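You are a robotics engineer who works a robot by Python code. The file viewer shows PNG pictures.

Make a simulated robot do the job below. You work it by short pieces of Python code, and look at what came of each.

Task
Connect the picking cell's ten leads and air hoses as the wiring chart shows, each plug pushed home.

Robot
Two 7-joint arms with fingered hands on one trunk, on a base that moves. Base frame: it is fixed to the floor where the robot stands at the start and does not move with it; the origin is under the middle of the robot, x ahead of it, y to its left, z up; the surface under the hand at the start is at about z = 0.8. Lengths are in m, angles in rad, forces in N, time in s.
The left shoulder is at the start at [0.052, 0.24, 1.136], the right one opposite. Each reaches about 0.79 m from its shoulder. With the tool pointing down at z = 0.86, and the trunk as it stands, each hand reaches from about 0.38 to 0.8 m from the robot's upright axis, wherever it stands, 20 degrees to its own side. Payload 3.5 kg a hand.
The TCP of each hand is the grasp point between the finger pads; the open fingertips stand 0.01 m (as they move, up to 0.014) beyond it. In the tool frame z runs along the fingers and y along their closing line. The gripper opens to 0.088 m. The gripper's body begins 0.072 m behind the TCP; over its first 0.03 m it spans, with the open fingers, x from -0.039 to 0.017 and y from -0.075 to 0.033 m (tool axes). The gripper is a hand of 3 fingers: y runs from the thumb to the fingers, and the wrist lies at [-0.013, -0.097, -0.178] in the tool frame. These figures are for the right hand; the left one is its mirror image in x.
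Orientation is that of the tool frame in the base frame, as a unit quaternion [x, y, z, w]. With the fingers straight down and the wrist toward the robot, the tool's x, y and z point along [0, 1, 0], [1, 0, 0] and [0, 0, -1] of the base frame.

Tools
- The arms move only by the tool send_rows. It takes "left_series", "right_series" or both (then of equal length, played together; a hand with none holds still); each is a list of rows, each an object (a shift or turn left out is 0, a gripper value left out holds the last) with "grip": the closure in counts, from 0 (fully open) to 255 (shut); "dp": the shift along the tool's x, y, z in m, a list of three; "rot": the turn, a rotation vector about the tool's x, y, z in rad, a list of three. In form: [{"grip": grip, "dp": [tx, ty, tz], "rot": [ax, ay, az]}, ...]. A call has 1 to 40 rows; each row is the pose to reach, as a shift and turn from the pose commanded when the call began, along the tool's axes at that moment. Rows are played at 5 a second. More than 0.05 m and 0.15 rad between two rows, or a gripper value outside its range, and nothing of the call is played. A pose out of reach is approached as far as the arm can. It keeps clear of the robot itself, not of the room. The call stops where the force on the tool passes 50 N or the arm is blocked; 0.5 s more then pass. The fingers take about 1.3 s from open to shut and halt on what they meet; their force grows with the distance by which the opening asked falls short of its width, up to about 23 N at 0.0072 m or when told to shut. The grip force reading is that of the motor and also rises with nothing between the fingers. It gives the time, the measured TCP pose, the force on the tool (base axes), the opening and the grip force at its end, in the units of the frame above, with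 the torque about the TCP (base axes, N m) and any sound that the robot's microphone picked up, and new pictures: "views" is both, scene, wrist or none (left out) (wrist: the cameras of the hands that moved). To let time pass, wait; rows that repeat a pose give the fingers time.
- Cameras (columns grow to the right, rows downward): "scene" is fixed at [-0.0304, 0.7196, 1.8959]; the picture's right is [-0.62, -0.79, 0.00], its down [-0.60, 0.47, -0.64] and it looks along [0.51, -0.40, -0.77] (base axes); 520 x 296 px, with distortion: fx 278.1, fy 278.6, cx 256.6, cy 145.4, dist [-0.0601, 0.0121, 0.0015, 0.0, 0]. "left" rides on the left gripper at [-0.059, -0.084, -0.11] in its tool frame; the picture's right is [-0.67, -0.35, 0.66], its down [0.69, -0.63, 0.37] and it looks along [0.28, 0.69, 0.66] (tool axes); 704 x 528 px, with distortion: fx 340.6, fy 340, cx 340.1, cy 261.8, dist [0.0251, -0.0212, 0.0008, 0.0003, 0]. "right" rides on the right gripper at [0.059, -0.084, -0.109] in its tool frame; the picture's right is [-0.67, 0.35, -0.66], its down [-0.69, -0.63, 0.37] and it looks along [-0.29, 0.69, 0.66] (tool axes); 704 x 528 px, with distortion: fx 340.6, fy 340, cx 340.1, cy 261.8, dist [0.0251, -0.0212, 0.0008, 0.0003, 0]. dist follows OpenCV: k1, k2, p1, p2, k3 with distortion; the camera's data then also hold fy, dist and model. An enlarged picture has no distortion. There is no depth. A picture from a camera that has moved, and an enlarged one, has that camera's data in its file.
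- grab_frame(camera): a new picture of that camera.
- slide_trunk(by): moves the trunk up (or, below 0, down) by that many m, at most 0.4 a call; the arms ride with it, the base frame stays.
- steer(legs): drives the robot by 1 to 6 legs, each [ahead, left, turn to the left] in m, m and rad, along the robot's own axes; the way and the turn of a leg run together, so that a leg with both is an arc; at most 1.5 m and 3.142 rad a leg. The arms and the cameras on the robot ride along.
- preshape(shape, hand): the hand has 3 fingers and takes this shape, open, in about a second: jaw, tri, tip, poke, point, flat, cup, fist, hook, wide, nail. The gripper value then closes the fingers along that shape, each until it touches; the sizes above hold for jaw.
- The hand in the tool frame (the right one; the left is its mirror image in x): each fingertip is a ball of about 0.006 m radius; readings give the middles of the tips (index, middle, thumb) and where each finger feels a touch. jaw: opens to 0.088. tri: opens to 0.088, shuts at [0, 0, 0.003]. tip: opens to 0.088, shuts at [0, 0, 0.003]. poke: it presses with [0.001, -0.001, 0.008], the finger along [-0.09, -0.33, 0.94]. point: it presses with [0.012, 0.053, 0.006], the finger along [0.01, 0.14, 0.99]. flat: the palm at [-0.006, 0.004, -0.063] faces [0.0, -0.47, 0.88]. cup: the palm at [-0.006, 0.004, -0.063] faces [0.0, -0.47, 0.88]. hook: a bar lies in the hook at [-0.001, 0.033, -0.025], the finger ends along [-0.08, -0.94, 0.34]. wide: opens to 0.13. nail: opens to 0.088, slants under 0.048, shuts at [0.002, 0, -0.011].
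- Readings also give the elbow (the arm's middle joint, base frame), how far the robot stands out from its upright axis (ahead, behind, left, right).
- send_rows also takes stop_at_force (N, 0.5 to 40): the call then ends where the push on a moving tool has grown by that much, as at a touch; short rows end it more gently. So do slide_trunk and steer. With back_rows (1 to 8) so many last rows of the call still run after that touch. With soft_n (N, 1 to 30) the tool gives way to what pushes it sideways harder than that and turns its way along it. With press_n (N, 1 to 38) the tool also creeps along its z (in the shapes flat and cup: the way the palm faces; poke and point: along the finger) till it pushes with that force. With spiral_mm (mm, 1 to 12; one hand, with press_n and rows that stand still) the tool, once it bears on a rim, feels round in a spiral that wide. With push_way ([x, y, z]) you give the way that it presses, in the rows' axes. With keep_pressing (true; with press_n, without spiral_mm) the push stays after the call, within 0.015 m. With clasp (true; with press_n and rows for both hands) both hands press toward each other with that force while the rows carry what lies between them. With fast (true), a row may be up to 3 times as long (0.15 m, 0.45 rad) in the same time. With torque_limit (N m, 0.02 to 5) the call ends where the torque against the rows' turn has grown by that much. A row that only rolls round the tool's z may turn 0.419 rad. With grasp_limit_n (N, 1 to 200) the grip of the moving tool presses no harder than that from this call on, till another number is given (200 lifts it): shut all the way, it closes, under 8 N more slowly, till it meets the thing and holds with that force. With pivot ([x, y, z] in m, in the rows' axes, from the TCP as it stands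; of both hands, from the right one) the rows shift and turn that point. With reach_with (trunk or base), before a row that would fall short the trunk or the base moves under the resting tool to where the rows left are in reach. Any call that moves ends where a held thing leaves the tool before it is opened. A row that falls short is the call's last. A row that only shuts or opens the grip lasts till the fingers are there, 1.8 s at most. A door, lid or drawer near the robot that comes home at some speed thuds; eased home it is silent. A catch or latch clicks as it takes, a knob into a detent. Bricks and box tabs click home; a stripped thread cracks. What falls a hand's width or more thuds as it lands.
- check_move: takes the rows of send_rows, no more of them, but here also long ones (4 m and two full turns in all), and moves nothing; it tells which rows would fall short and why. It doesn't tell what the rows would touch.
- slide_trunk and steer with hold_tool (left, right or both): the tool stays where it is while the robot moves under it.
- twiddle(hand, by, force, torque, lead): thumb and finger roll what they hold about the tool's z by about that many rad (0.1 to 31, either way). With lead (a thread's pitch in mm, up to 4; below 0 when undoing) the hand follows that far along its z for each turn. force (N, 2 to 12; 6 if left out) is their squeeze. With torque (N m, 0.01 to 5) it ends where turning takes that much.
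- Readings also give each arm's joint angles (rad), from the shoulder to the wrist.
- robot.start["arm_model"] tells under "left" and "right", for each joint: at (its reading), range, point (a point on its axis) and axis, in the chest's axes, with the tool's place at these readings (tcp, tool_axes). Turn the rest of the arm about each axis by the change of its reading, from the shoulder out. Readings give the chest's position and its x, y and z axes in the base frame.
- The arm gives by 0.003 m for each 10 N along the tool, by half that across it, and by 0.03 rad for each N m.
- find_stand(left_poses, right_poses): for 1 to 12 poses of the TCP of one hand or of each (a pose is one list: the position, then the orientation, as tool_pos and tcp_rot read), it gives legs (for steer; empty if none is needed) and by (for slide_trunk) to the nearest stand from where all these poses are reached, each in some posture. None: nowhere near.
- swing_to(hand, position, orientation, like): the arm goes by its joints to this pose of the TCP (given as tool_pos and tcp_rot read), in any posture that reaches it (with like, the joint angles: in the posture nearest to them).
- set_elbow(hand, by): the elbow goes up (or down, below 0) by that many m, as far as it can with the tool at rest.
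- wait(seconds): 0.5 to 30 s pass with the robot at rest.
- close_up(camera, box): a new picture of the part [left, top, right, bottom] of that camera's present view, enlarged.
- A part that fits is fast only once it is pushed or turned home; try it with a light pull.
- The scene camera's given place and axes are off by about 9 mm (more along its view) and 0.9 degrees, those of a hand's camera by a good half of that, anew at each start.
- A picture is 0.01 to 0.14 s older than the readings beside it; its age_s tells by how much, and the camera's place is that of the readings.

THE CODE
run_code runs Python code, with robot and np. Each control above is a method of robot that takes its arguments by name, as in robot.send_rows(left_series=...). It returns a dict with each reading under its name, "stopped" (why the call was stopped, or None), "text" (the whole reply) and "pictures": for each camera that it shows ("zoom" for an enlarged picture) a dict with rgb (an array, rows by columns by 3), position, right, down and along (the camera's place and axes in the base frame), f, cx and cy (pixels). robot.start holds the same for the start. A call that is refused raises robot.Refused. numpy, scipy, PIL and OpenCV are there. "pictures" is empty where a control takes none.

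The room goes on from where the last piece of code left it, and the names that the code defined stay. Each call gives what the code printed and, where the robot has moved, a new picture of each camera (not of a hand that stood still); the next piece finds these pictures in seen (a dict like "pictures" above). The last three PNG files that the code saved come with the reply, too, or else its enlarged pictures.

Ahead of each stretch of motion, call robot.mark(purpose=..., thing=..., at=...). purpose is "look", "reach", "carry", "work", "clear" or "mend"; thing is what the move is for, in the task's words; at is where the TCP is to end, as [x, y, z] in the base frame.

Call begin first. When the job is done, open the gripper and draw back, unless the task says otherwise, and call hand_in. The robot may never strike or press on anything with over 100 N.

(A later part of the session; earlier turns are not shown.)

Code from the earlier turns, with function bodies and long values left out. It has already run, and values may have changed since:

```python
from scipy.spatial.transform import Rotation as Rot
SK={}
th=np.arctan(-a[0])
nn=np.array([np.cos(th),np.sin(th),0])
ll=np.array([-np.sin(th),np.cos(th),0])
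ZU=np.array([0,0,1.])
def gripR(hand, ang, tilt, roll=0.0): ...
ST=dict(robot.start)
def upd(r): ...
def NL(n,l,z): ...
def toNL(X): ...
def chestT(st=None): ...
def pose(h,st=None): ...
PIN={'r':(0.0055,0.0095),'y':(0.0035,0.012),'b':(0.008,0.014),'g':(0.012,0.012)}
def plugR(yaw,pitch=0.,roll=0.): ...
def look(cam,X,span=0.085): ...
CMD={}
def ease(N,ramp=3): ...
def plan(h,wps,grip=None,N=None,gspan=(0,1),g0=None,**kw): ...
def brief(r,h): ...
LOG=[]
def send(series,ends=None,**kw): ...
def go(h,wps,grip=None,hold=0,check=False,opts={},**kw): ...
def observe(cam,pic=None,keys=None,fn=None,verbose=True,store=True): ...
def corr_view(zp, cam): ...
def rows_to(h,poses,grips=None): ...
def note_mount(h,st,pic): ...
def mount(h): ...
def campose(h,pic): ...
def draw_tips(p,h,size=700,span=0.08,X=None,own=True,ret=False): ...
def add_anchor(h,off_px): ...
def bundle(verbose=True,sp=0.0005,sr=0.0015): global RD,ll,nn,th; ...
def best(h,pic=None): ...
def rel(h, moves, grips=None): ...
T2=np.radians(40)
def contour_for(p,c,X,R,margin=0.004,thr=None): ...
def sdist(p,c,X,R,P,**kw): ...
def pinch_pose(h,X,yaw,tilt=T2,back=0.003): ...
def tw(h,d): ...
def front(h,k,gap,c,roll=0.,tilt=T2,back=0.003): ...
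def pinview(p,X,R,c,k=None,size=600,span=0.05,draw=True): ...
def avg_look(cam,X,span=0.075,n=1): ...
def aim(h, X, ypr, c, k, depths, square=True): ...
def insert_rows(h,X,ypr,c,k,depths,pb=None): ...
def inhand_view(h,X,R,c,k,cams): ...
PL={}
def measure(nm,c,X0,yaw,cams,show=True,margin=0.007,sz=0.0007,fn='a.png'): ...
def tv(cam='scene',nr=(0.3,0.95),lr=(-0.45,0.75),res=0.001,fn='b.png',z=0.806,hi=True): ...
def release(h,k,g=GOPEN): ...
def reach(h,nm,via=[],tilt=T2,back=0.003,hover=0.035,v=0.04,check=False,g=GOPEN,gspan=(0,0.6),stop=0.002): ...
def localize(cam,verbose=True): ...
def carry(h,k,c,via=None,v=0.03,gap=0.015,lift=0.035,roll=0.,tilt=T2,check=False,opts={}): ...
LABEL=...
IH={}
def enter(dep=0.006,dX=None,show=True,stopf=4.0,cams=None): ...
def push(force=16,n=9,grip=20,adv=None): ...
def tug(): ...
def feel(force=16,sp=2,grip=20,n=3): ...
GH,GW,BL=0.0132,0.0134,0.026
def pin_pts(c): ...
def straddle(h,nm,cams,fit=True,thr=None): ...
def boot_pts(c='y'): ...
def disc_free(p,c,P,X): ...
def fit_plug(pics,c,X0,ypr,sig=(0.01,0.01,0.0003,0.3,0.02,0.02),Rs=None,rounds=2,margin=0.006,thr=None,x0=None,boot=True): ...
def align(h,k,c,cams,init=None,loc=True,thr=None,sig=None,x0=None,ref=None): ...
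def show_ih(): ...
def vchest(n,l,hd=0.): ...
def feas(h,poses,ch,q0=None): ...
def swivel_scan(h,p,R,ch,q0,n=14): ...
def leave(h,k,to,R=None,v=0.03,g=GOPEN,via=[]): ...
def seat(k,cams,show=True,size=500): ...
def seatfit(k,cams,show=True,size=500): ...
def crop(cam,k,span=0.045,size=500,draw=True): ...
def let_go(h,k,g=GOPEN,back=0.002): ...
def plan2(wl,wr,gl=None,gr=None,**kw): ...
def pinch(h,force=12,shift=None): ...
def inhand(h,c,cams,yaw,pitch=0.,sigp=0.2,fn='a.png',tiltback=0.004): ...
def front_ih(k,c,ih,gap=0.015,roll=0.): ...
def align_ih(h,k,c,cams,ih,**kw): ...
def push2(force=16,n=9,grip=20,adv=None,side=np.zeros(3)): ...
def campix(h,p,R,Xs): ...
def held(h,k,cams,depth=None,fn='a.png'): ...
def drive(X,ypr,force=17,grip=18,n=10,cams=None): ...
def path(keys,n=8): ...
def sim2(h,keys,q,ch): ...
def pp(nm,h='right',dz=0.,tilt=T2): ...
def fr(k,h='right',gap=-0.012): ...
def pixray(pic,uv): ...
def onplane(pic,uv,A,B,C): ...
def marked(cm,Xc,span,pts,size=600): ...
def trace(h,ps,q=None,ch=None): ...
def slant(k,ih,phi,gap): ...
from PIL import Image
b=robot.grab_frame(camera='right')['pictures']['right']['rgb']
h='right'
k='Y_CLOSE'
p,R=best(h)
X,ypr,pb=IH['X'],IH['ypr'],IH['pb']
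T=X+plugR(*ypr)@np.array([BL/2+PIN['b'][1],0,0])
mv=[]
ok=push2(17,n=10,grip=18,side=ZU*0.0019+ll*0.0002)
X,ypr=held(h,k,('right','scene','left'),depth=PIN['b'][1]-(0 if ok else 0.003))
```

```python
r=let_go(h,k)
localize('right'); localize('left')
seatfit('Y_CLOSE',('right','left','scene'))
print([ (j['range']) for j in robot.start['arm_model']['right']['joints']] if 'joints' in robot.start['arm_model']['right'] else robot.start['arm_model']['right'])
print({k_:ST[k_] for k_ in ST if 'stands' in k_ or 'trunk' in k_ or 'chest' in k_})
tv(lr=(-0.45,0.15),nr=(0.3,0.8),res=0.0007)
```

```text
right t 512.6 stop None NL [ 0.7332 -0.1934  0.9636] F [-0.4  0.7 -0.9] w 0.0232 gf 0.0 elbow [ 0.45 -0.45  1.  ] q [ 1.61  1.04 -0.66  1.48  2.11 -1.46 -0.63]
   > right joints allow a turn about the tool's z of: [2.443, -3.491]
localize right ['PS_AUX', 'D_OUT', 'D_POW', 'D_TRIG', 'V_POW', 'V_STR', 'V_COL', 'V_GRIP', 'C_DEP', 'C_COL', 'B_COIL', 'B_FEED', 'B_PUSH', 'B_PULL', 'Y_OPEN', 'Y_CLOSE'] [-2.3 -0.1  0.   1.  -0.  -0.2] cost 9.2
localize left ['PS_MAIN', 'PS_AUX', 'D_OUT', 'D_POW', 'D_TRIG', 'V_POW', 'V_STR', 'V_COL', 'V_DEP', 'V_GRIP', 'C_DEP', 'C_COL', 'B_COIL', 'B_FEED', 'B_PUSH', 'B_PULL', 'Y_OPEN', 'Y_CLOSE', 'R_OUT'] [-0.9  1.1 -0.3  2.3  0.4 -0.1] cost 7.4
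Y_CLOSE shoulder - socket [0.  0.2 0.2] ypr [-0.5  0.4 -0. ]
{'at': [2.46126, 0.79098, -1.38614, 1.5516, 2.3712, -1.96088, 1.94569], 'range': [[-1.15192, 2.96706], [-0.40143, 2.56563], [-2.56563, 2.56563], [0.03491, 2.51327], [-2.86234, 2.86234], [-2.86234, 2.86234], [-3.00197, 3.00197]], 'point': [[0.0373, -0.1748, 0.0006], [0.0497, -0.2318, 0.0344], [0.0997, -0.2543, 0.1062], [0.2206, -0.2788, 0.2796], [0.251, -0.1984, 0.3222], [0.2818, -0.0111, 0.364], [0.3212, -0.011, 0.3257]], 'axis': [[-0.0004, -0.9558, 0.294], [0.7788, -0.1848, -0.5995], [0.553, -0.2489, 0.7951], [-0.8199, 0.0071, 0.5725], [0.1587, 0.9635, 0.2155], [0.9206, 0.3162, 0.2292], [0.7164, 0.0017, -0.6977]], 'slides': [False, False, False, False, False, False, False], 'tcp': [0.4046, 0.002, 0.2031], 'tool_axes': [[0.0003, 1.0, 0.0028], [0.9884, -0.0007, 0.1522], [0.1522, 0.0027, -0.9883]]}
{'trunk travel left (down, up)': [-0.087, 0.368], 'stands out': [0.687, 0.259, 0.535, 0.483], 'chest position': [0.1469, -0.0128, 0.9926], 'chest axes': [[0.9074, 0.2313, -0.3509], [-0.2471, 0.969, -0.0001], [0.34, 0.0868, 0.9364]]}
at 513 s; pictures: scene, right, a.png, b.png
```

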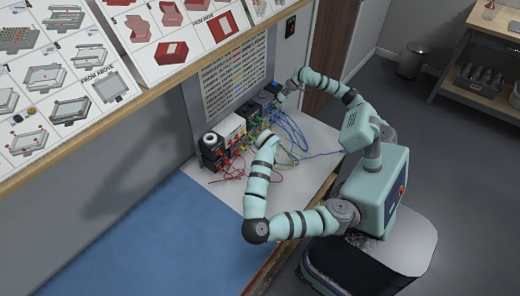

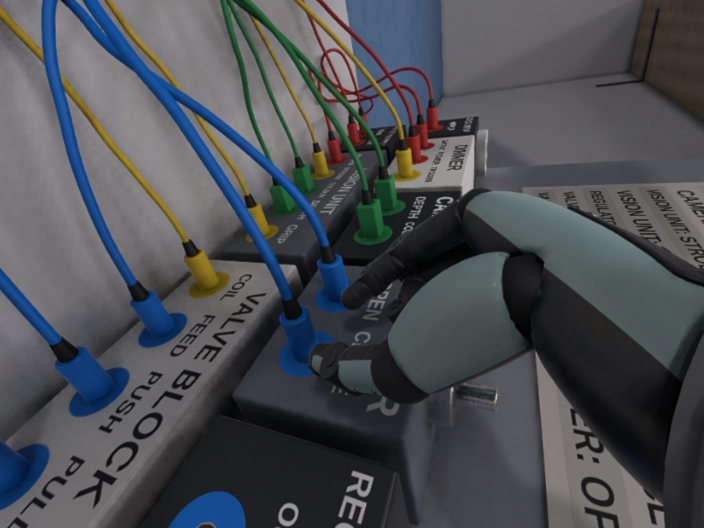

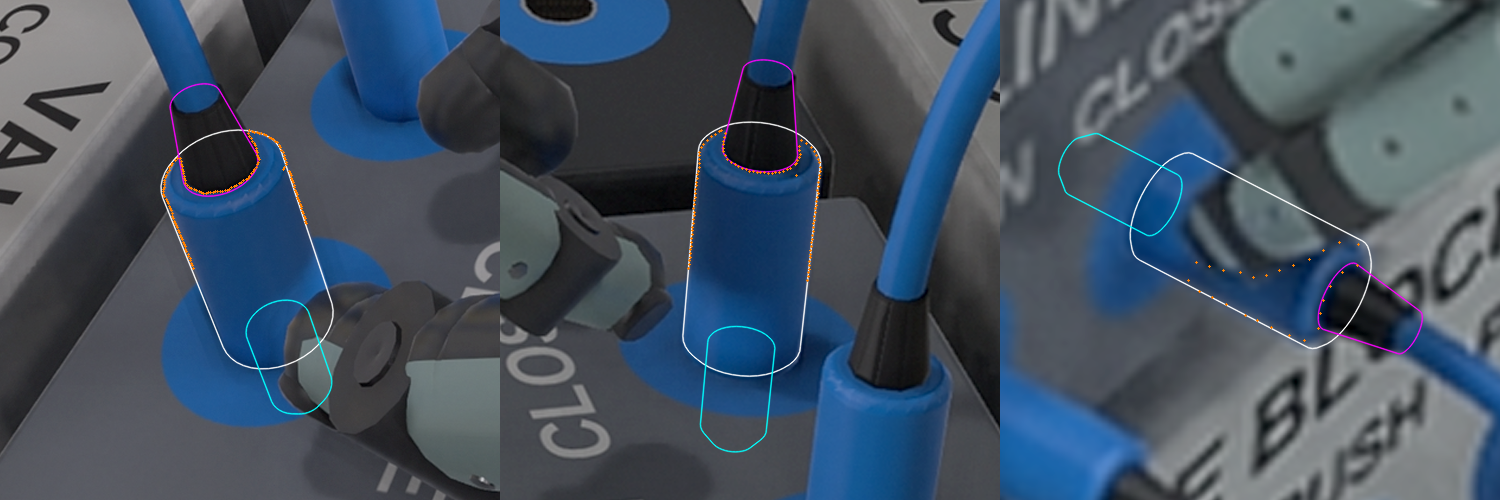

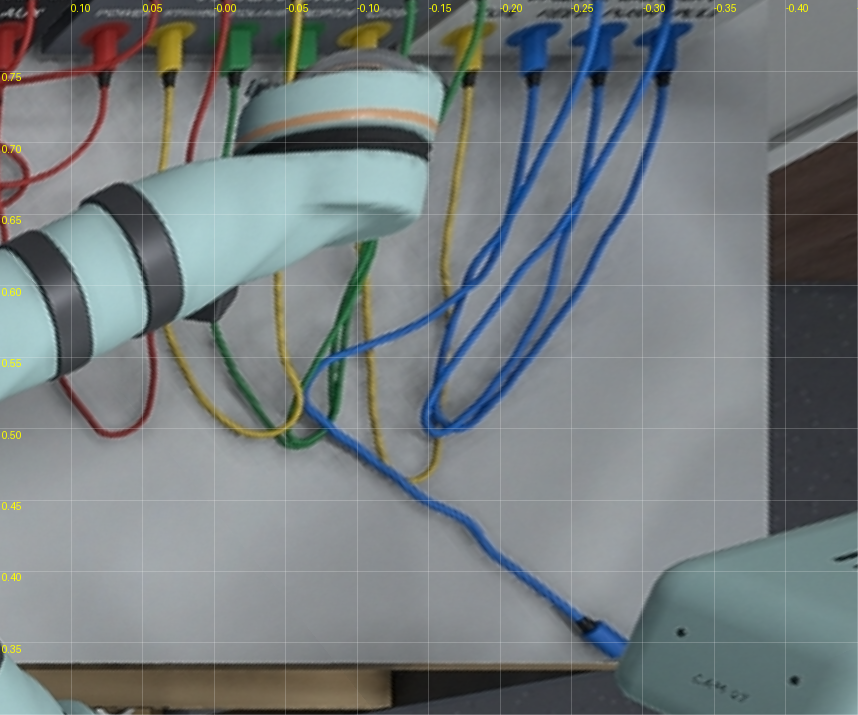

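```python
print(toNL(PL['B2b'][1]),np.degrees(PL['B2b'][2]-th))
x,y,hh=ST['robot x, y, heading']; print('base',toNL(np.array([x,y,0])),hh-th)
q0=np.array(ST['right_joint angles']); p0,R0=pose('right')
def gR(hd,tilt): return gripR('right',th+np.radians(hd),np.radians(tilt))
res=[]
for tilt in (40,30):
  for n_ in (0.06,0.02,-0.02,-0.06,-0.10):
    for l_ in (-0.045,0.0,0.04,0.08,0.12):
        ch=vchest(n_,l_); pg,Rg=pp('B2b','right',0,np.radians(tilt))
        keys=[(p0+NL(n_-0.06,l_+0.045,0),R0),(NL(0.50,-0.27,0.95),gR(-55,tilt)),(pg+ZU*0.05,Rg),(pg,Rg)]
        qq,s=sim2('right',keys,q0,ch)
        print(tilt,n_,l_,s)
Image.fromarray(robot.grab_frame(camera='scene')['pictures']['scene']['rgb']).resize((1040,592)).save('a.png')
```

```text
[ 0.352 -0.272  0.808] -125.59749669666893
base [ 0.0598 -0.0451  0.    ] 0.0008404103638605942
40 0.06 -0.045 q [2.61, 0.5, -2.16, 2.51, 2.46, -1.74, 3.0] elbow [0.44, -0.24, 1.19] zmin 0.94 emax 0.0422 q4max 2.51
40 0.06 0.0 q [2.53, 0.64, -2.25, 2.51, 2.41, -1.86, 3.0] elbow [0.45, -0.24, 1.17] zmin 0.91 emax 0.0567 q4max 2.51
40 0.06 0.04 q [-0.84, 2.57, 1.1, 2.51, 2.48, -2.4, 3.0] elbow [0.39, -0.37, 1.11] zmin 1.00 emax 0.0386 q4max 2.51
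code15:17: RuntimeWarning: divide by zero encountered in scalar divide
  dq*=min(1,0.4/np.abs(dq).max()); qq=np.clip(qq+dq,rg[:,0],rg[:,1])
40 0.06 0.08 q [-0.89, 2.45, 1.06, 2.51, 2.43, -2.5, 3.0] elbow [0.37, -0.36, 1.1] zmin 1.00 emax 0.0445 q4max 2.51
40 0.06 0.12 q [-1.15, 2.19, 1.36, 2.51, 2.41, -2.78, 3.0] elbow [0.32, -0.37, 1.07] zmin 1.00 emax 0.0592 q4max 2.51
40 0.02 -0.045 q [2.55, 0.66, -2.15, 2.49, 2.4, -1.9, 3.0] elbow [0.41, -0.29, 1.18] zmin 0.95 emax 0.0415 q4max 2.51
40 0.02 0.0 q [2.84, 0.43, -2.57, 2.51, 2.17, -1.29, 2.6] elbow [0.35, -0.17, 1.23] zmin 0.91 emax 0.0790 q4max 2.51
40 0.02 0.04 q [-0.82, 2.57, 1.09, 2.51, 2.39, -2.41, 3.0] elbow [0.34, -0.37, 1.11] zmin 1.00 emax 0.0124 q4max 2.51
40 0.02 0.08 q [-0.97, 2.39, 1.16, 2.51, 2.37, -2.59, 3.0] elbow [0.32, -0.37, 1.09] zmin 1.00 emax 0.0167 q4max 2.51
40 0.02 0.12 q [-1.15, 2.19, 1.3, 2.51, 2.29, -2.7, 2.9] elbow [0.27, -0.37, 1.08] zmin 1.00 emax 0.0599 q4max 2.51
40 -0.02 -0.045 q [2.42, 0.78, -2.08, 2.38, 2.43, -2.13, 3.0] elbow [0.38, -0.33, 1.15] zmin 1.00 emax 0.0001 q4max 2.49
40 -0.02 0.0 q [2.51, 0.88, -2.27, 2.46, 2.25, -1.99, 2.87] elbow [0.36, -0.31, 1.17] zmin 1.00 emax 0.0115 q4max 2.51
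40 -0.02 0.04 q [2.69, 0.84, -2.56, 2.51, 2.02, -1.68, 2.68] elbow [0.34, -0.26, 1.21] zmin 0.99 emax 0.0359 q4max 2.51
40 -0.02 0.08 q [2.61, 1.1, -2.57, 2.51, 1.96, -1.9, 2.67] elbow [0.32, -0.3, 1.18] zmin 0.95 emax 0.0542 q4max 2.51
40 -0.02 0.12 q [2.57, 1.37, -2.57, 2.51, 1.88, -2.08, 2.6] elbow [0.28, -0.33, 1.15] zmin 0.98 emax 0.0227 q4max 2.51
40 -0.06 -0.045 q [2.3, 0.85, -1.99, 2.25, 2.46, -2.33, 2.99] elbow [0.35, -0.36, 1.12] zmin 1.00 emax 0.0001 q4max 2.35
40 -0.06 0.0 q [2.23, 1.03, -1.97, 2.34, 2.41, -2.44, 3.0] elbow [0.33, -0.37, 1.11] zmin 1.00 emax 0.0001 q4max 2.41
40 -0.06 0.04 q [2.13, 1.21, -1.91, 2.39, 2.37, -2.58, 3.0] elbow [0.31, -0.38, 1.09] zmin 0.99 emax 0.0001 q4max 2.44
40 -0.06 0.08 q [1.94, 1.39, -1.75, 2.42, 2.38, -2.77, 3.0] elbow [0.27, -0.38, 1.06] zmin 0.99 emax 0.0002 q4max 2.45
40 -0.06 0.12 q [1.74, 1.55, -1.56, 2.43, 2.24, -2.76, 2.82] elbow [0.23, -0.38, 1.05] zmin 0.99 emax 0.0002 q4max 2.45
40 -0.1 -0.045 q [2.25, 0.86, -1.96, 2.12, 2.42, -2.38, 2.89] elbow [0.31, -0.37, 1.11] zmin 1.00 emax 0.0001 q4max 2.21
40 -0.1 0.0 q [2.16, 1.04, -1.91, 2.19, 2.38, -2.5, 2.9] elbow [0.29, -0.37, 1.09] zmin 0.99 emax 0.0001 q4max 2.26
40 -0.1 0.04 q [2.06, 1.2, -1.82, 2.24, 2.34, -2.62, 2.89] elbow [0.27, -0.38, 1.08] zmin 0.99 emax 0.0001 q4max 2.29
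40 -0.1 0.08 q [1.9, 1.35, -1.67, 2.27, 2.29, -2.73, 2.84] elbow [0.24, -0.38, 1.05] zmin 0.99 emax 0.0001 q4max 2.30
40 -0.1 0.12 q [1.65, 1.48, -1.42, 2.28, 2.21, -2.79, 2.72] elbow [0.21, -0.37, 1.03] zmin 0.99 emax 0.0002 q4max 2.29
30 0.06 -0.045 q [2.67, 0.51, -2.19, 2.51, 2.38, -1.62, 3.0] elbow [0.43, -0.24, 1.2] zmin 0.96 emax 0.0788 q4max 2.51
30 0.06 0.0 q [-0.86, 2.57, 1.24, 2.51, 2.46, -2.29, 3.0] elbow [0.39, -0.41, 1.11] zmin 1.00 emax 0.0432 q4max 2.51
30 0.06 0.04 q [-0.83, 2.54, 1.12, 2.51, 2.4, -2.32, 3.0] elbow [0.38, -0.38, 1.11] zmin 1.00 emax 0.0489 q4max 2.51
30 0.06 0.08 q [-1.15, 2.27, 1.43, 2.51, 2.4, -2.62, 3.0] elbow [0.33, -0.4, 1.07] zmin 1.00 emax 0.0536 q4max 2.51
30 0.06 0.12 q [-1.15, 2.04, 1.71, 2.51, 2.14, -2.52, 2.7] elbow [0.28, -0.39, 1.07] zmin 1.00 emax 0.1027 q4max 2.51
30 0.02 -0.045 q [2.6, 0.69, -2.19, 2.51, 2.29, -1.77, 3.0] elbow [0.4, -0.3, 1.19] zmin 0.97 emax 0.0459 q4max 2.51
30 0.02 0.0 q [2.49, 0.9, -2.21, 2.51, 2.28, -1.97, 3.0] elbow [0.4, -0.32, 1.17] zmin 0.94 emax 0.0783 q4max 2.51
30 0.02 0.04 q [2.34, 1.14, -2.14, 2.51, 2.29, -2.22, 3.0] elbow [0.38, -0.35, 1.13] zmin 0.95 emax 0.1065 q4max 2.51
30 0.02 0.08 q [-1.15, 2.26, 1.38, 2.51, 2.25, -2.54, 2.9] elbow [0.29, -0.4, 1.07] zmin 1.00 emax 0.0317 q4max 2.51
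30 0.02 0.12 q [-1.15, 2.07, 1.34, 2.51, 2.01, -2.37, 2.6] elbow [0.24, -0.39, 1.07] zmin 1.00 emax 0.0864 q4max 2.51
30 -0.02 -0.045 q [2.49, 0.85, -2.12, 2.48, 2.24, -1.96, 3.0] elbow [0.36, -0.35, 1.17] zmin 1.00 emax 0.0002 q4max 2.51
30 -0.02 0.0 q [2.38, 1.06, -2.1, 2.51, 2.22, -2.14, 3.0] elbow [0.35, -0.37, 1.14] zmin 1.00 emax 0.0226 q4max 2.51
30 -0.02 0.04 q [2.19, 1.28, -1.96, 2.51, 2.26, -2.4, 3.0] elbow [0.33, -0.39, 1.1] zmin 0.99 emax 0.0477 q4max 2.51
30 -0.02 0.08 q [1.75, 1.51, -1.5, 2.51, 2.37, -2.73, 3.0] elbow [0.28, -0.41, 1.05] zmin 0.97 emax 0.0702 q4max 2.51
30 -0.02 0.12 q [-0.61, 2.14, 0.8, 2.51, 1.87, -2.14, 2.49] elbow [0.21, -0.38, 1.1] zmin 1.00 emax 0.0002 q4max 2.51
30 -0.06 -0.045 q [2.31, 0.96, -1.96, 2.36, 2.3, -2.21, 3.0] elbow [0.33, -0.39, 1.13] zmin 1.00 emax 0.0001 q4max 2.38
30 -0.06 0.0 q [2.19, 1.16, -1.89, 2.43, 2.26, -2.37, 3.0] elbow [0.31, -0.4, 1.1] zmin 1.00 emax 0.0001 q4max 2.44
30 -0.06 0.04 q [1.98, 1.35, -1.7, 2.47, 2.27, -2.58, 3.0] elbow [0.28, -0.41, 1.07] zmin 1.00 emax 0.0001 q4max 2.48
30 -0.06 0.08 q [1.66, 1.51, -1.39, 2.49, 2.25, -2.71, 2.91] elbow [0.24, -0.41, 1.04] zmin 1.00 emax 0.0001 q4max 2.50
30 -0.06 0.12 q [1.28, 1.63, -1.0, 2.48, 2.08, -2.62, 2.65] elbow [0.19, -0.4, 1.02] zmin 0.99 emax 0.0001 q4max 2.48
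30 -0.1 -0.045 q [2.19, 0.99, -1.85, 2.22, 2.3, -2.35, 2.94] elbow [0.3, -0.4, 1.1] zmin 1.00 emax 0.0001 q4max 2.24
30 -0.1 0.0 q [2.07, 1.17, -1.76, 2.29, 2.26, -2.47, 2.92] elbow [0.28, -0.41, 1.08] zmin 1.00 emax 0.0001 q4max 2.29
30 -0.1 0.04 q [1.91, 1.32, -1.62, 2.33, 2.21, -2.56, 2.86] elbow [0.25, -0.41, 1.06] zmin 0.99 emax 0.0001 q4max 2.33
30 -0.1 0.08 q [1.7, 1.46, -1.41, 2.34, 2.13, -2.6, 2.73] elbow [0.21, -0.41, 1.04] zmin 0.99 emax 0.0001 q4max 2.35
30 -0.1 0.12 q [1.44, 1.57, -1.15, 2.33, 1.98, -2.52, 2.51] elbow [0.17, -0.39, 1.02] zmin 0.99 emax 0.0001 q4max 2.34
at 513 s; pictures: a.png
```

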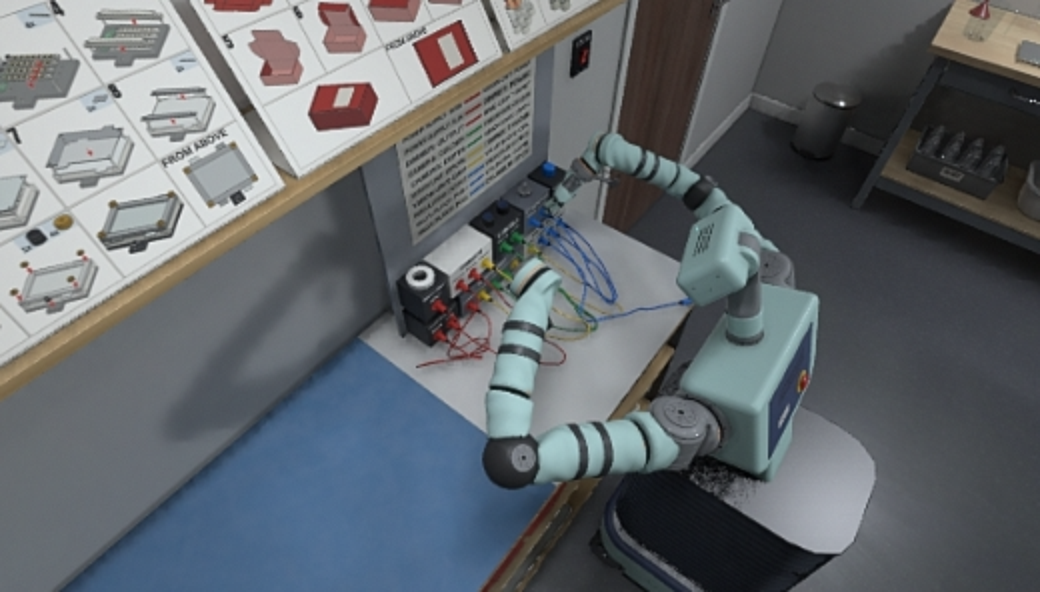

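```python
def chrel(st):
    c,C=chestT(st); x,y,hd=st['robot x, y, heading']; W=Rot.from_rotvec(-ZU*hd).as_matrix(); return W@(c-np.array([x,y,0])),W@C
cs,Cs=chrel(robot.start); cn,Cn=chrel(ST)
print(cs,np.degrees(np.arcsin(-Cs[2,0])),robot.start['trunk travel left (down, up)']); print(cn,np.degrees(np.arcsin(-Cn[2,0])))
seenv=set()
for r_ in LOG:
    if 'chest position' in r_:
        c_,C_=chrel(r_); key=round(c_[2],2)
        if key not in seenv: seenv.add(key); print(np.round(c_,3),round(np.degrees(np.arcsin(-C_[2,0])),1),r_['trunk travel left (down, up)'])
def q7(p,R): return [float(v) for v in p]+[float(v) for v in Rot.from_matrix(R).as_quat()]
pg,Rg=pp('B2b'); pf,Rf=front('right','R_OUT',-0.014,'b',0,np.radians(35))
print(robot.find_stand(right_poses=[q7(pg,Rg),q7(pf,Rf)]))
print(robot.find_stand(right_poses=[q7(pg,Rg)]))
Image.fromarray(b).save('a.png')
```

```text
[0.0165 0.0037 1.141 ] 8.68516328846506 [-0.218, 0.237]
[ 0.0795 -0.0033  0.9926] 20.542605505391904
[0.081 0.003 0.99 ] 20.8 [-0.088, 0.367]
[0.083 0.001 0.997] 20.3 [-0.088, 0.367]
{'stopped': None, 'text': 'legs: [[0.0, -0.075, 0.0]]\nby: 0.0', 'legs': [[0.0, -0.075, 0.0]], 'by': 0.0, 'pictures': {}}
{'stopped': None, 'text': 'legs: []\nby: 0.1', 'legs': [], 'by': 0.1, 'pictures': {}}
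at 513 s; pictures: scene, a.png
```

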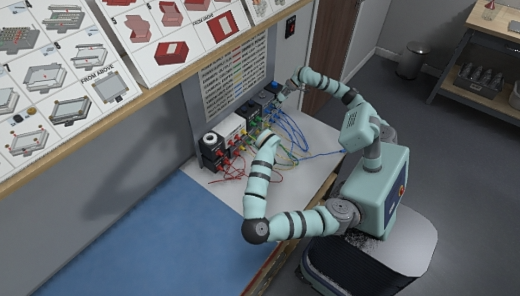

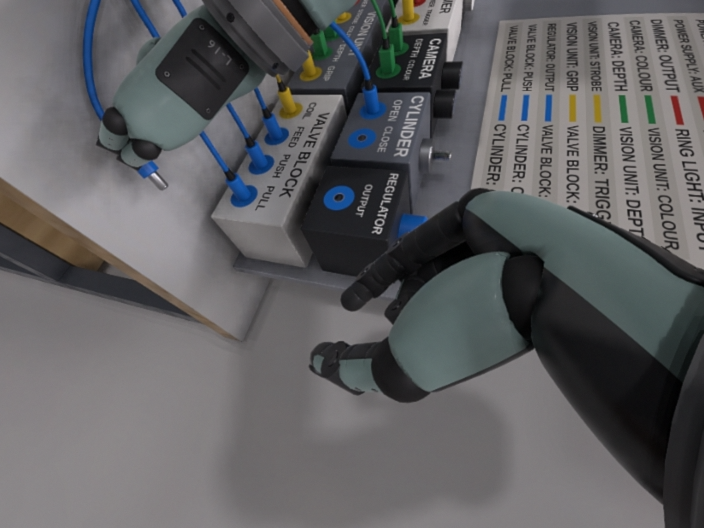

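```python
def tchest(by,n=None,l=None):
    x,y,hd=ST['robot x, y, heading']; b_=np.array([x,y,0]) if n is None else NL(n,l,0); W=Rot.from_rotvec(ZU*hd).as_matrix()
    u=by/0.131; c=cn+(cs-cn)*u; c[1]=0; pit=np.radians(20.54+(8.685-20.54)*u)
    return b_+W@c,W@Rot.from_rotvec([0,pit,0]).as_matrix()
for by in (0.10,0.131,0.16,0.2):
  for n_,l_ in ((0.06,-0.045),(0.03,-0.045)):
    ch=tchest(by,n_,l_); pg,Rg=pp('B2b')
    pa=p0+ZU*by
    qa,s=sim2('right',[(p0,R0),(p0+ZU*by*0.5,R0)],q0,tchest(by*0.5,n_,l_)); qa,s=sim2('right',[(p0+ZU*by*0.5,R0),(pa,R0)],qa,ch)
    qq,s=sim2('right',[(pa,R0),(NL(0.50,-0.27,0.97),gR(-55,40)),(pg+ZU*0.05,Rg),(pg,Rg)],qa,ch); print(by,n_,'pick',s)
    q2,s=sim2('right',[(pg,Rg),(pg+ZU*0.04,Rg),(NL(0.46,-0.32,0.88),gR(-65,40)),(NL(0.62,-0.30,0.92),gR(-20,40)),front('right','R_OUT',-0.014,'b',0,np.radians(35))],qq,ch); print('      ins ',s)
Image.fromarray(b).save('a.png')
```

```text
0.1 0.06 pick q [2.41, -0.02, -2.55, 2.28, 2.05, -1.05, 2.79] elbow [0.38, -0.12, 1.24] zmin 0.89 emax 0.0466 q4max 2.51
      ins  q [1.97, 1.07, -2.13, 1.27, -0.23, 0.61, 0.88] elbow [0.39, -0.44, 1.2] zmin 1.20 emax 0.0278 q4max 2.51
0.1 0.03 pick q [2.06, 0.45, -2.29, 2.22, 2.07, -1.79, 3.0] elbow [0.41, -0.26, 1.19] zmin 1.09 emax 0.0002 q4max 2.51
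      ins  q [1.9, 0.97, -2.07, 1.06, -0.28, 0.74, 0.86] elbow [0.38, -0.42, 1.18] zmin 1.18 emax 0.0040 q4max 2.51
0.131 0.06 pick q [0.03, -0.1, -0.53, 2.15, -0.04, -2.73, 1.47] elbow [0.1, -0.24, 0.84] zmin 0.84 emax 0.0002 q4max 2.51
      ins  q [1.11, 0.83, -0.6, 1.14, 1.93, -1.21, -1.19] elbow [0.37, -0.44, 1.05] zmin 0.83 emax 0.0001 q4max 2.51
0.131 0.03 pick q [1.87, 0.45, -2.26, 2.09, 2.01, -1.88, 3.0] elbow [0.41, -0.28, 1.19] zmin 1.09 emax 0.0002 q4max 2.44
      ins  q [1.68, 0.89, -1.85, 0.9, -0.47, 0.79, 0.88] elbow [0.38, -0.41, 1.18] zmin 1.18 emax 0.0001 q4max 2.43
0.16 0.06 pick q [1.81, 0.28, -2.37, 2.04, 1.95, -1.69, 3.0] elbow [0.42, -0.24, 1.2] zmin 1.07 emax 0.0002 q4max 2.45
      ins  q [1.44, 0.92, -1.54, 1.0, -0.83, 0.75, 1.04] elbow [0.38, -0.44, 1.17] zmin 1.17 emax 0.0002 q4max 2.40
0.16 0.03 pick q [1.66, 0.46, -2.19, 1.97, 1.96, -2.01, 3.0] elbow [0.39, -0.3, 1.17] zmin 1.05 emax 0.0002 q4max 2.35
      ins  q [1.51, 0.76, -1.71, 0.68, -0.58, 0.88, 0.81] elbow [0.37, -0.39, 1.17] zmin 1.17 emax 0.0002 q4max 2.31
0.2 0.06 pick q [0.05, 0.08, -0.6, 1.84, 0.29, -2.72, 1.84] elbow [0.11, -0.29, 0.92] zmin 0.92 emax 0.0002 q4max 2.31
      ins  q [1.59, 0.57, -2.56, 0.67, 0.53, 0.89, 0.32] elbow [0.4, -0.35, 1.23] zmin 0.92 emax 0.0001 q4max 2.24
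0.2 0.03 pick q [0.95, -0.27, -1.21, 0.03, 1.02, -2.24, 2.09] elbow [0.26, -0.15, 1.04] zmin 1.04 emax 0.2104 q4max 0.03
      ins  q [1.3, 0.37, 0.13, 0.09, 1.39, -1.24, -1.89] elbow [0.35, -0.33, 1.12] zmin 1.04 emax 0.2081 q4max 0.09
at 513 s; pictures: a.png
```

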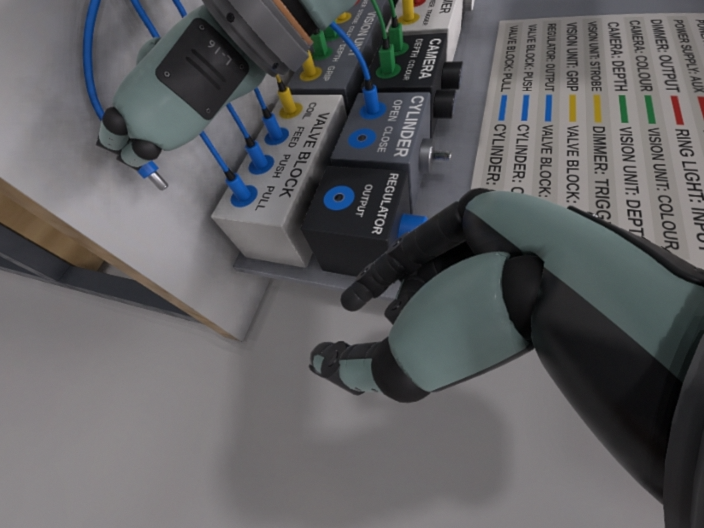

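```python
pm,Rm=NL(0.63,-0.285,0.975),gR(-25,40)
ch=tchest(0.16)
# dry run
qa,s=sim2('right',[(p0,R0),(NL(0.70,-0.215,0.99),gR(0,36)),(pm,Rm)],q0,chestT()); print(s)
for u in (0.25,0.5,0.75,1): qa,s=sim2('right',[(pm,Rm),(pm,Rm)],qa,tchest(0.16*u))
print(s)
pg,Rg=pp('B2b')
qq,s=sim2('right',[(pm,Rm),(NL(0.51,-0.30,0.90),gR(-68,40)),(pg+ZU*0.04,Rg),(pg,Rg)],qa,ch); print('pick',s)
ql=np.array(ST['left_joint angles']); pl,Rl=pose('left')
for u in (0.25,0.5,0.75,1): ql,s=sim2('left',[(pl,Rl),(pl,Rl)],ql,tchest(0.16*u))
print('left',s)
robot.mark(purpose='reach',thing='blue hose plug for REGULATOR OUTPUT',at=[float(v) for v in pg])
CMD.pop('right',None)
r=go('right',[(NL(0.70,-0.215,0.99),gR(0,36)),(pm,Rm)],v=0.04)
r=upd(robot.slide_trunk(by=0.16,hold_tool='both'))
for h_ in ('left','right'): brief(r,h_)
print(chrel(ST),ST['trunk travel left (down, up)'])
tv(lr=(-0.45,0.15),nr=(0.3,0.8),res=0.0007)
```

```text
q [1.43, 1.56, -0.59, 2.17, 1.72, -1.28, 0.09] elbow [0.33, -0.55, 1.04] zmin 0.99 emax 0.0001 q4max 2.17
q [0.93, 1.2, -0.85, 1.92, 1.13, -0.91, -0.06] elbow [0.29, -0.53, 1.12] zmin 1.12 emax 0.0001 q4max 1.92
pick q [0.03, -0.02, -0.55, 2.03, 0.12, -2.75, 1.65] elbow [0.1, -0.27, 0.87] zmin 0.87 emax 0.0001 q4max 2.27
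left q [1.33, 1.21, -1.16, 1.92, 1.48, -0.74, -0.37] elbow [0.33, 0.41, 1.19] zmin 1.19 emax 0.0001 q4max 1.92
right t 514.4 stop None NL [ 0.6314 -0.2841  0.975 ] F [-0.5  0.4 -0.5] w 0.0226 gf 0.1 elbow [ 0.33 -0.55  1.04] q [ 1.41  1.58 -0.57  2.17  1.73 -1.27  0.08]
   > right joints allow a turn about the tool's z of: [1.571, -4.363]
   err [1.4 0.9 0. ] [ 0.1 -3.4  4.2]
left t 517.5 stop None NL [0.6168 0.1017 1.0295] F [ 0.7  0.2 -0.1] w 0.0231 gf 0.0 elbow [0.33 0.42 1.19] q [ 1.34  1.23 -1.15  1.96  1.47 -0.76 -0.34]
right t 517.5 stop None NL [ 0.6309 -0.2861  0.9747] F [ 0.2 -0.4  0.2] w 0.0226 gf 0.0 elbow [ 0.29 -0.53  1.12] q [ 0.93  1.22 -0.83  1.95  1.13 -0.92 -0.04]
(array([ 0.0081, -0.0021,  1.1719]), array([[ 0.993 , -0.0016,  0.118 ],
       [ 0.0016,  1.    ,  0.    ],
       [-0.118 ,  0.0002,  0.993 ]])) [-0.247, 0.208]
at 517 s; pictures: scene, right, b.png
```

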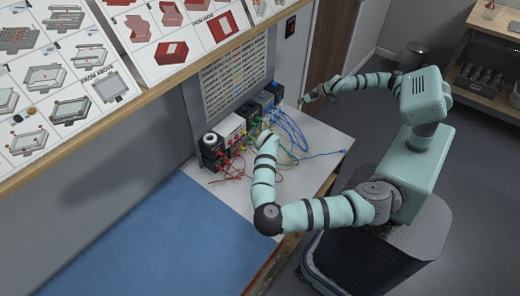

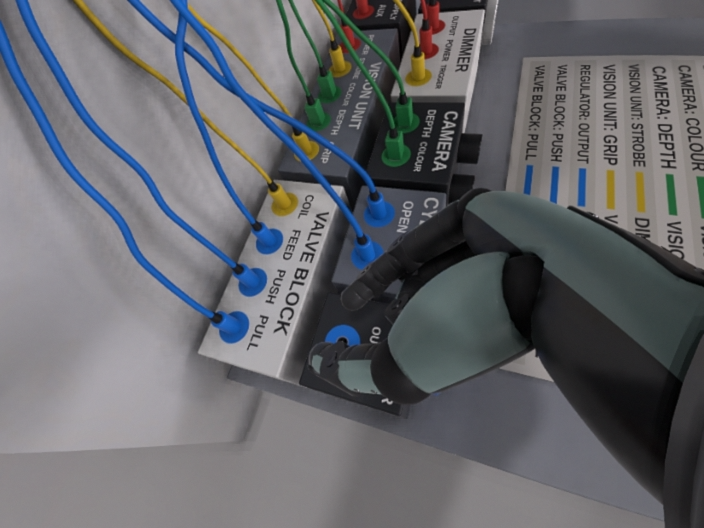

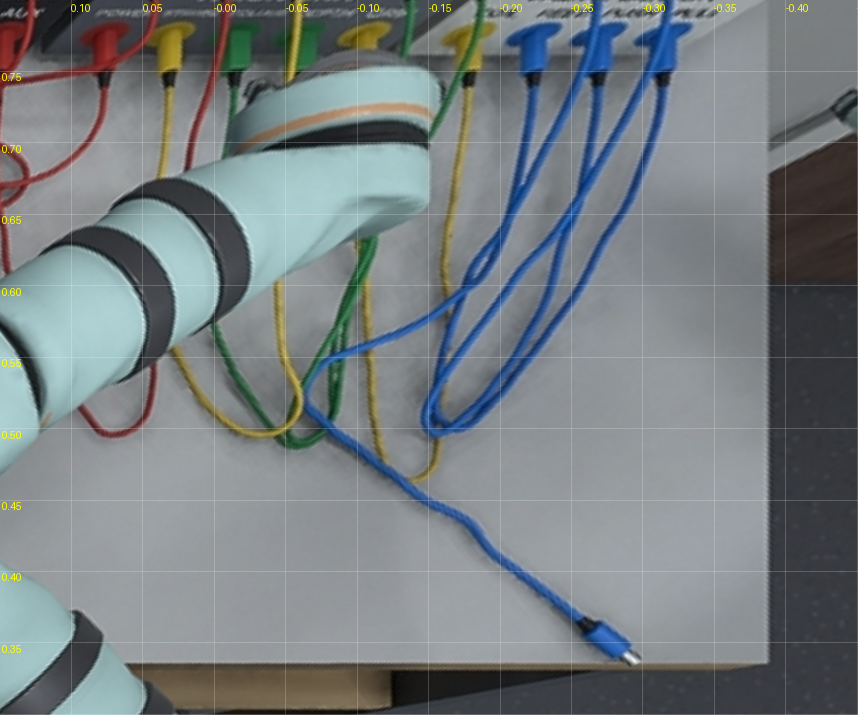

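```python
ims=measure('B2b','b',PL['B2b'][1],PL['B2b'][2],('scene',),margin=0.005)
h='right'
via=[(NL(0.51,-0.30,0.90),gR(-68,40))]
reach(h,'B2b',via=via,back=0.0045,stop=0.005,hover=0.035,g=191,check=True)
```

```text
B2b NL [ 0.352 -0.272  0.808] yaw rel -125.1
16 every row is in reach
right fingertips at the last pose, as now bent (base frame): [[0.423, -0.179, 0.812], [0.413, -0.151, 0.85], [0.391, -0.165, 0.812]]
(array([ 0.0242, -0.0198, -0.5581,  2.0681,  0.1361, -2.7936,  1.6582]), np.float64(4.370272861499387e-07), array([ 0.1025, -0.2673,  0.8662]))
at 517 s; pictures: scene, a.png
```

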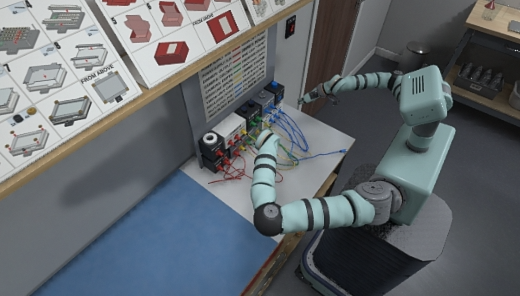

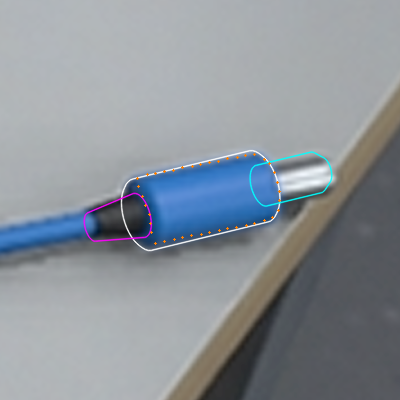

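```python
pg,Rg=pp('B2b'); pf,Rf=front('right','R_OUT',-0.014,'b',0,np.radians(35))
ra,pa_=plan(h,via+[(pg+ZU*0.035,Rg),(pg,Rg)],v=0.048)
st=pose(h)
keys=[(pg,Rg),(pg+ZU*0.04,Rg),(NL(0.46,-0.33,0.875),gR(-70,40)),(NL(0.62,-0.31,0.92),gR(-20,40)),(pf,Rf)]
ps=pa_+path(keys,5)
rows=[{'dp':[float(x) for x in st[1].T@(p-st[0])],'rot':[float(x) for x in Rot.from_matrix(st[1].T@R).as_rotvec()]} for p,R in ps]
print(len(rows),robot.check_move(right_series=rows[:40])['text'])
trace(h,ps)
Image.fromarray(b).save('a.png')
```

```text
36 every row is in reach
right fingertips at the last pose, as now bent (base frame): [[0.782, -0.066, 0.937], [0.769, -0.09, 0.976], [0.789, -0.101, 0.937]]
right q [1.22, 0.89, -1.04, 1.05, 2.22, -0.93, -1.42] elbow [0.37, -0.45, 1.12] q4 1.05..2.40 zmin 0.87 emax 0.0002
at 517 s; pictures: scene, a.png
```

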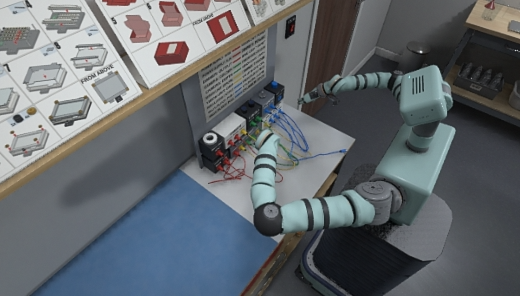

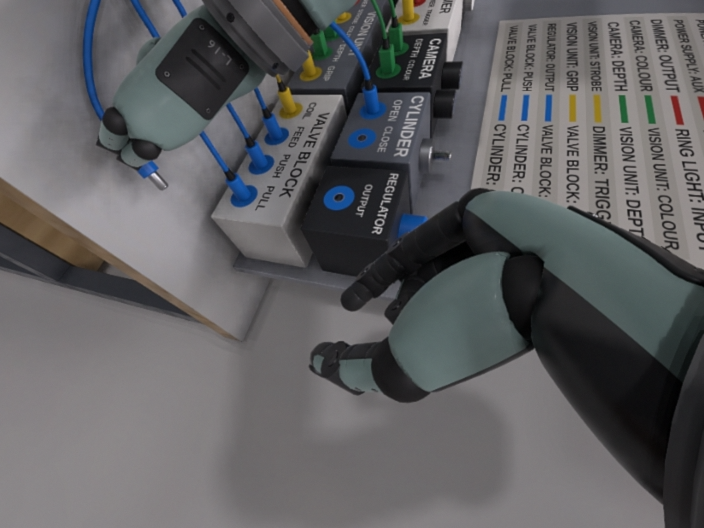

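```python
r=reach(h,'B2b',via=via,back=0.0045,stop=0.014,hover=0.04,g=191)
sh=straddle(h,'B2b',(h,)); print(np.round(toNL(sh)*1000,1))
```

```text
right t 521.1 stop None NL [ 0.354  -0.2658  0.8233] F [-0.3  0.2  0.7] w 0.0226 gf 0.1 elbow [ 0.1  -0.26  0.86] q [ 0.02 -0.04 -0.55  2.1   0.12 -2.82  1.64]
   > right joints allow a turn about the tool's z of: [0.349, -1.047]
   err [-0.5  2.5 -0.2] [ 2.8 -2.6 -7.2]
refit [ 0.3541 -0.2731  0.8077] -127.9
tips vs plug [[-4.5, 12.8, 13.9], [-4.2, -22.4, 13.5]] hand yaw -125.5
[ 1.7 -5.6  0. ]
at 521 s; pictures: scene, right, a.png
```

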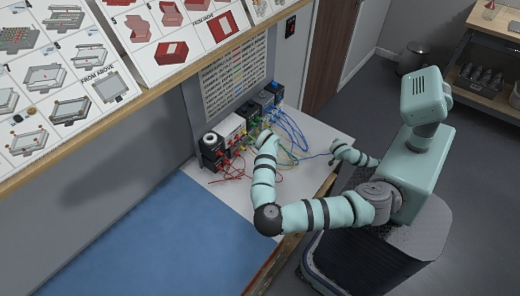

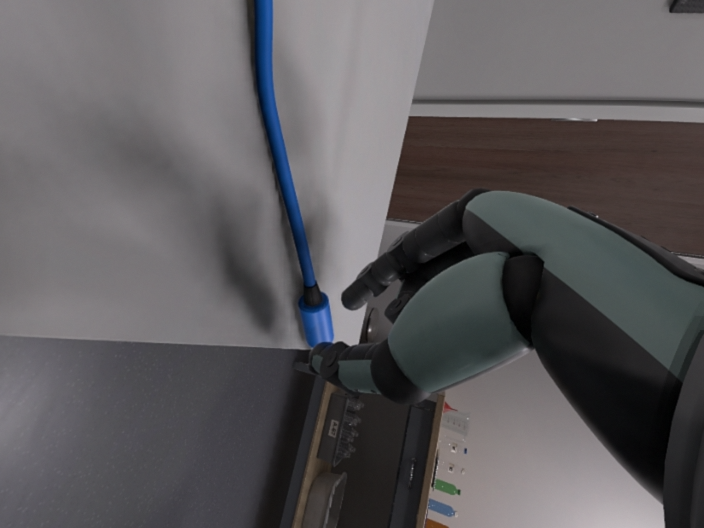

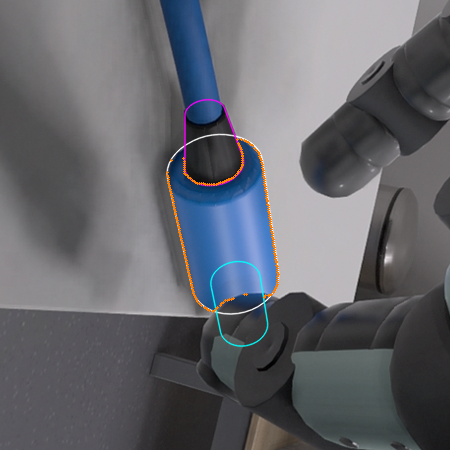

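```python
c,X,yaw=PL['B2b']; Rp=plugR(yaw); d=Rp@np.array([0.0012,0.004,0]); w=-ZU*np.radians(1)
r=send({h:rel(h,[(d*0.8-ZU*0.003,w*0.5),(d-ZU*0.007,w),(d-ZU*0.009,w)])})
sh=straddle(h,'B2b',(h,)); print(np.round(toNL(sh)*1000,1))
```

```text
right t 522.0 stop None NL [ 0.3557 -0.2692  0.8141] F [-1.  -0.3  0.5] w 0.0226 gf 0.1 elbow [ 0.1  -0.26  0.87] q [ 0.03 -0.04 -0.54  2.06  0.12 -2.79  1.65]
   > right joints allow a turn about the tool's z of: [0.349, -1.047]
refit [ 0.3533 -0.273   0.8073] -127.3
tips vs plug [[-3.1, 17.1, 4.8], [-3.7, -18.1, 4.5]] hand yaw -126.4
[-1.1 -2.2  0. ]
at 522 s; pictures: scene, right, a.png
```

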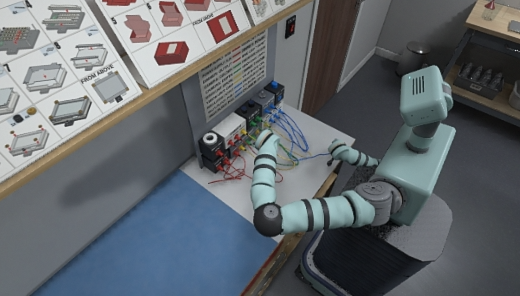

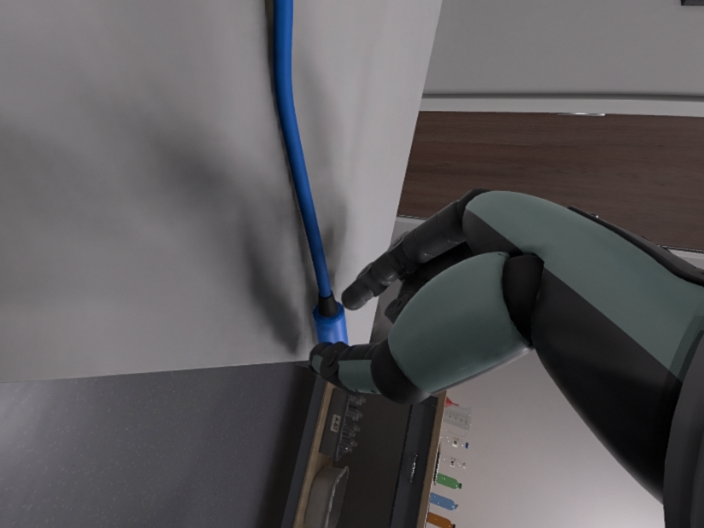

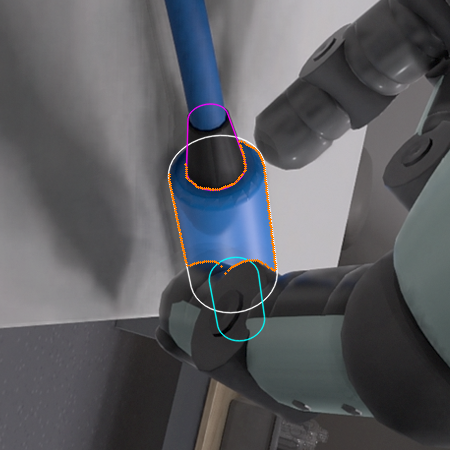

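```python
r=pinch(h,force=14,shift=Rp@np.array([0,0.0003,0]))
p,R=best(h); print(np.round(toNL(p),4))
pic=look(h,p,0.08); Image.fromarray(pic['rgb']).resize((600,600)).save('a.png')
```

```text
right t 524.5 stop None NL [ 0.3575 -0.2683  0.8104] F [-0.5 -0.2  4.5] w 0.0126 gf 14.1 elbow [ 0.1  -0.26  0.86] q [ 0.03 -0.03 -0.54  2.05  0.12 -2.77  1.65]
   > left_mean force: [-0.11, 0.0, -0.12]
   > right_mean force: [0.05, 0.0, 2.33]
   > right_touch: [[0.0013, 0.0069, 0.0041], -, [-0.0003, -0.0087, 0.0027]]
   > right joints allow a turn about the tool's z of: [0.349, -1.222]
tips [[0.0004, 0.0084, 0.0029], [-0.0084, -0.0027, -0.0489], [0.0003, -0.0124, 0.0009]]
[ 0.3572 -0.2688  0.8101]
at 525 s; pictures: scene, right, a.png
```

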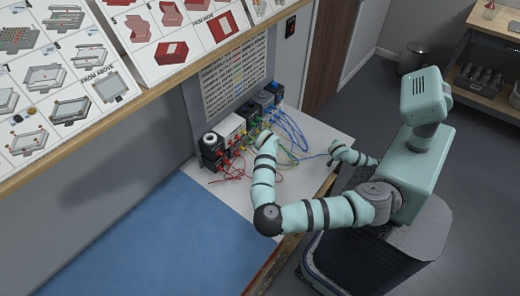

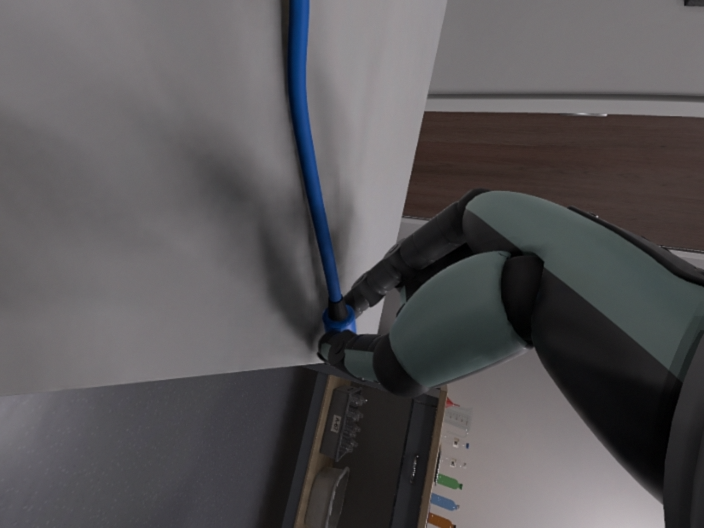

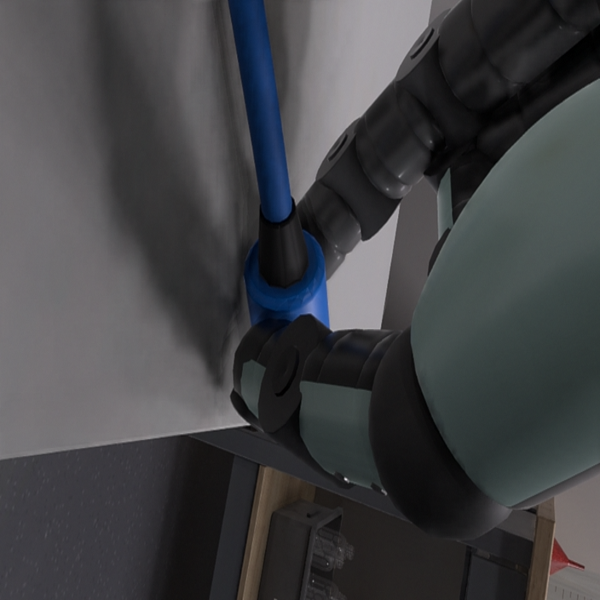

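```python
k='R_OUT'
pf,Rf=front(h,k,0.018,'b',0,T2)
CMD[h]=p0,R0=best(h)
w1=[(p0+ZU*0.02+nn*0.003,R0),(NL(0.40,-0.29,0.848),gR(-108,40)),(NL(0.49,-0.315,0.865),gR(-74,40))]
w2=[(NL(0.61,-0.305,0.905),gR(-32,40)),(pf,Rf)]
ps=go(h,w1+w2,v=0.035,check=True); trace(h,ps)
robot.mark(purpose='carry',thing='blue hose plug to '+LABEL[k],at=[float(v) for v in pf])
CMD[h]=p0,R0
r=go(h,w1,v=0.03,opts={'grasp_limit_n':14})
print(ST['right_fingertips'])
if r['right_width']>0.006 and not r['stopped']:
    CMD[h]=best(h)
    r=go(h,w2,v=0.032,opts={'grasp_limit_n':14})
    p,R=best(h)
    align(h,k,'b',('right','scene','left'),init=(p+nn*0.005-ZU*0.002,(th,0,0)),sig=(0.003,0.002,0.002,0.08,0.15,0.01))
else:
    Image.fromarray(robot.grab_frame(camera='right')['pictures']['right']['rgb']).save('a.png')
```

```text
19 rows; every row is in reach
right fingertips at the last pose, as now bent (base frame): [[0.753, -0.084, 0.934], [0.73, -0.101, 0.979], [0.757, -0.105, 0.936]]
right q [1.14, 1.03, -1.05, 1.33, 2.09, -0.73, -1.38] elbow [0.34, -0.48, 1.12] q4 1.33..2.26 zmin 0.86 emax 0.0001
right t 526.9 stop None NL [ 0.4897 -0.3163  0.8637] F [ 0.1 -0.3 -0.2] w 0.0086 gf 6.1 elbow [ 0.2  -0.47  0.94] q [ 0.32  0.71 -0.59  2.26  0.52 -2.04  0.96]
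   > right_touch: [[0.0011, 0.0053, 0.0037], -, [0.0008, -0.0067, 0.0034]]
   > right joints allow a turn about the tool's z of: [1.745, -5.585]
   err [-0.3 -1.3 -1.3] [ 1.8 -1.  -2.3]
[[-0.0002, 0.0099, 0.003], [-0.0084, -0.0027, -0.0489], [-0.0003, -0.0107, 0.0028]]
right t 529.1 stop stopped in row 9 (right hand): the held thing left the tool; the commanded pose is now the measured one NL [ 0.6282 -0.2976  0.9102] F [ 0.2 -0.8 -0.8] w 0.0002 gf 7.5 elbow [ 0.27 -0.52  1.07] q [ 0.74  1.12 -0.76  1.89  0.97 -0.87 -0.09]
   > right joints allow a turn about the tool's z of: [2.094, -4.712]
   > heard: thud
   > stopped in row 9 (right hand): the held thing left the tool; the commanded pose is now the measured one
   err [-80.5 -24.  -28.2] [  -5.3    3.2 -460.2]
localize right ['D_OUT', 'D_POW', 'D_TRIG', 'V_POW', 'V_STR', 'V_COL', 'V_GRIP', 'C_DEP', 'C_COL', 'B_COIL', 'B_FEED', 'B_PUSH', 'B_PULL'] [-0.1  0.  -0.5  0.8 -0.9 -1.6] cost 2.8
localize left ['PS_MAIN', 'PS_AUX', 'D_OUT', 'D_POW', 'D_TRIG', 'V_POW', 'V_STR', 'V_COL', 'V_DEP', 'V_GRIP', 'C_DEP', 'C_COL', 'B_COIL', 'B_FEED', 'B_PUSH', 'B_PULL', 'Y_OPEN', 'Y_CLOSE', 'R_OUT'] [-0.7 -0.   0.2  0.9 -0.3 -1. ] cost 4.9
in hand: centre-TCP [ 5.  0. -2.] ypr [0. 0. 0.] tip-socket [-96.3 -24.1 -29.8]
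at 529 s; pictures: scene, right, a.png
```

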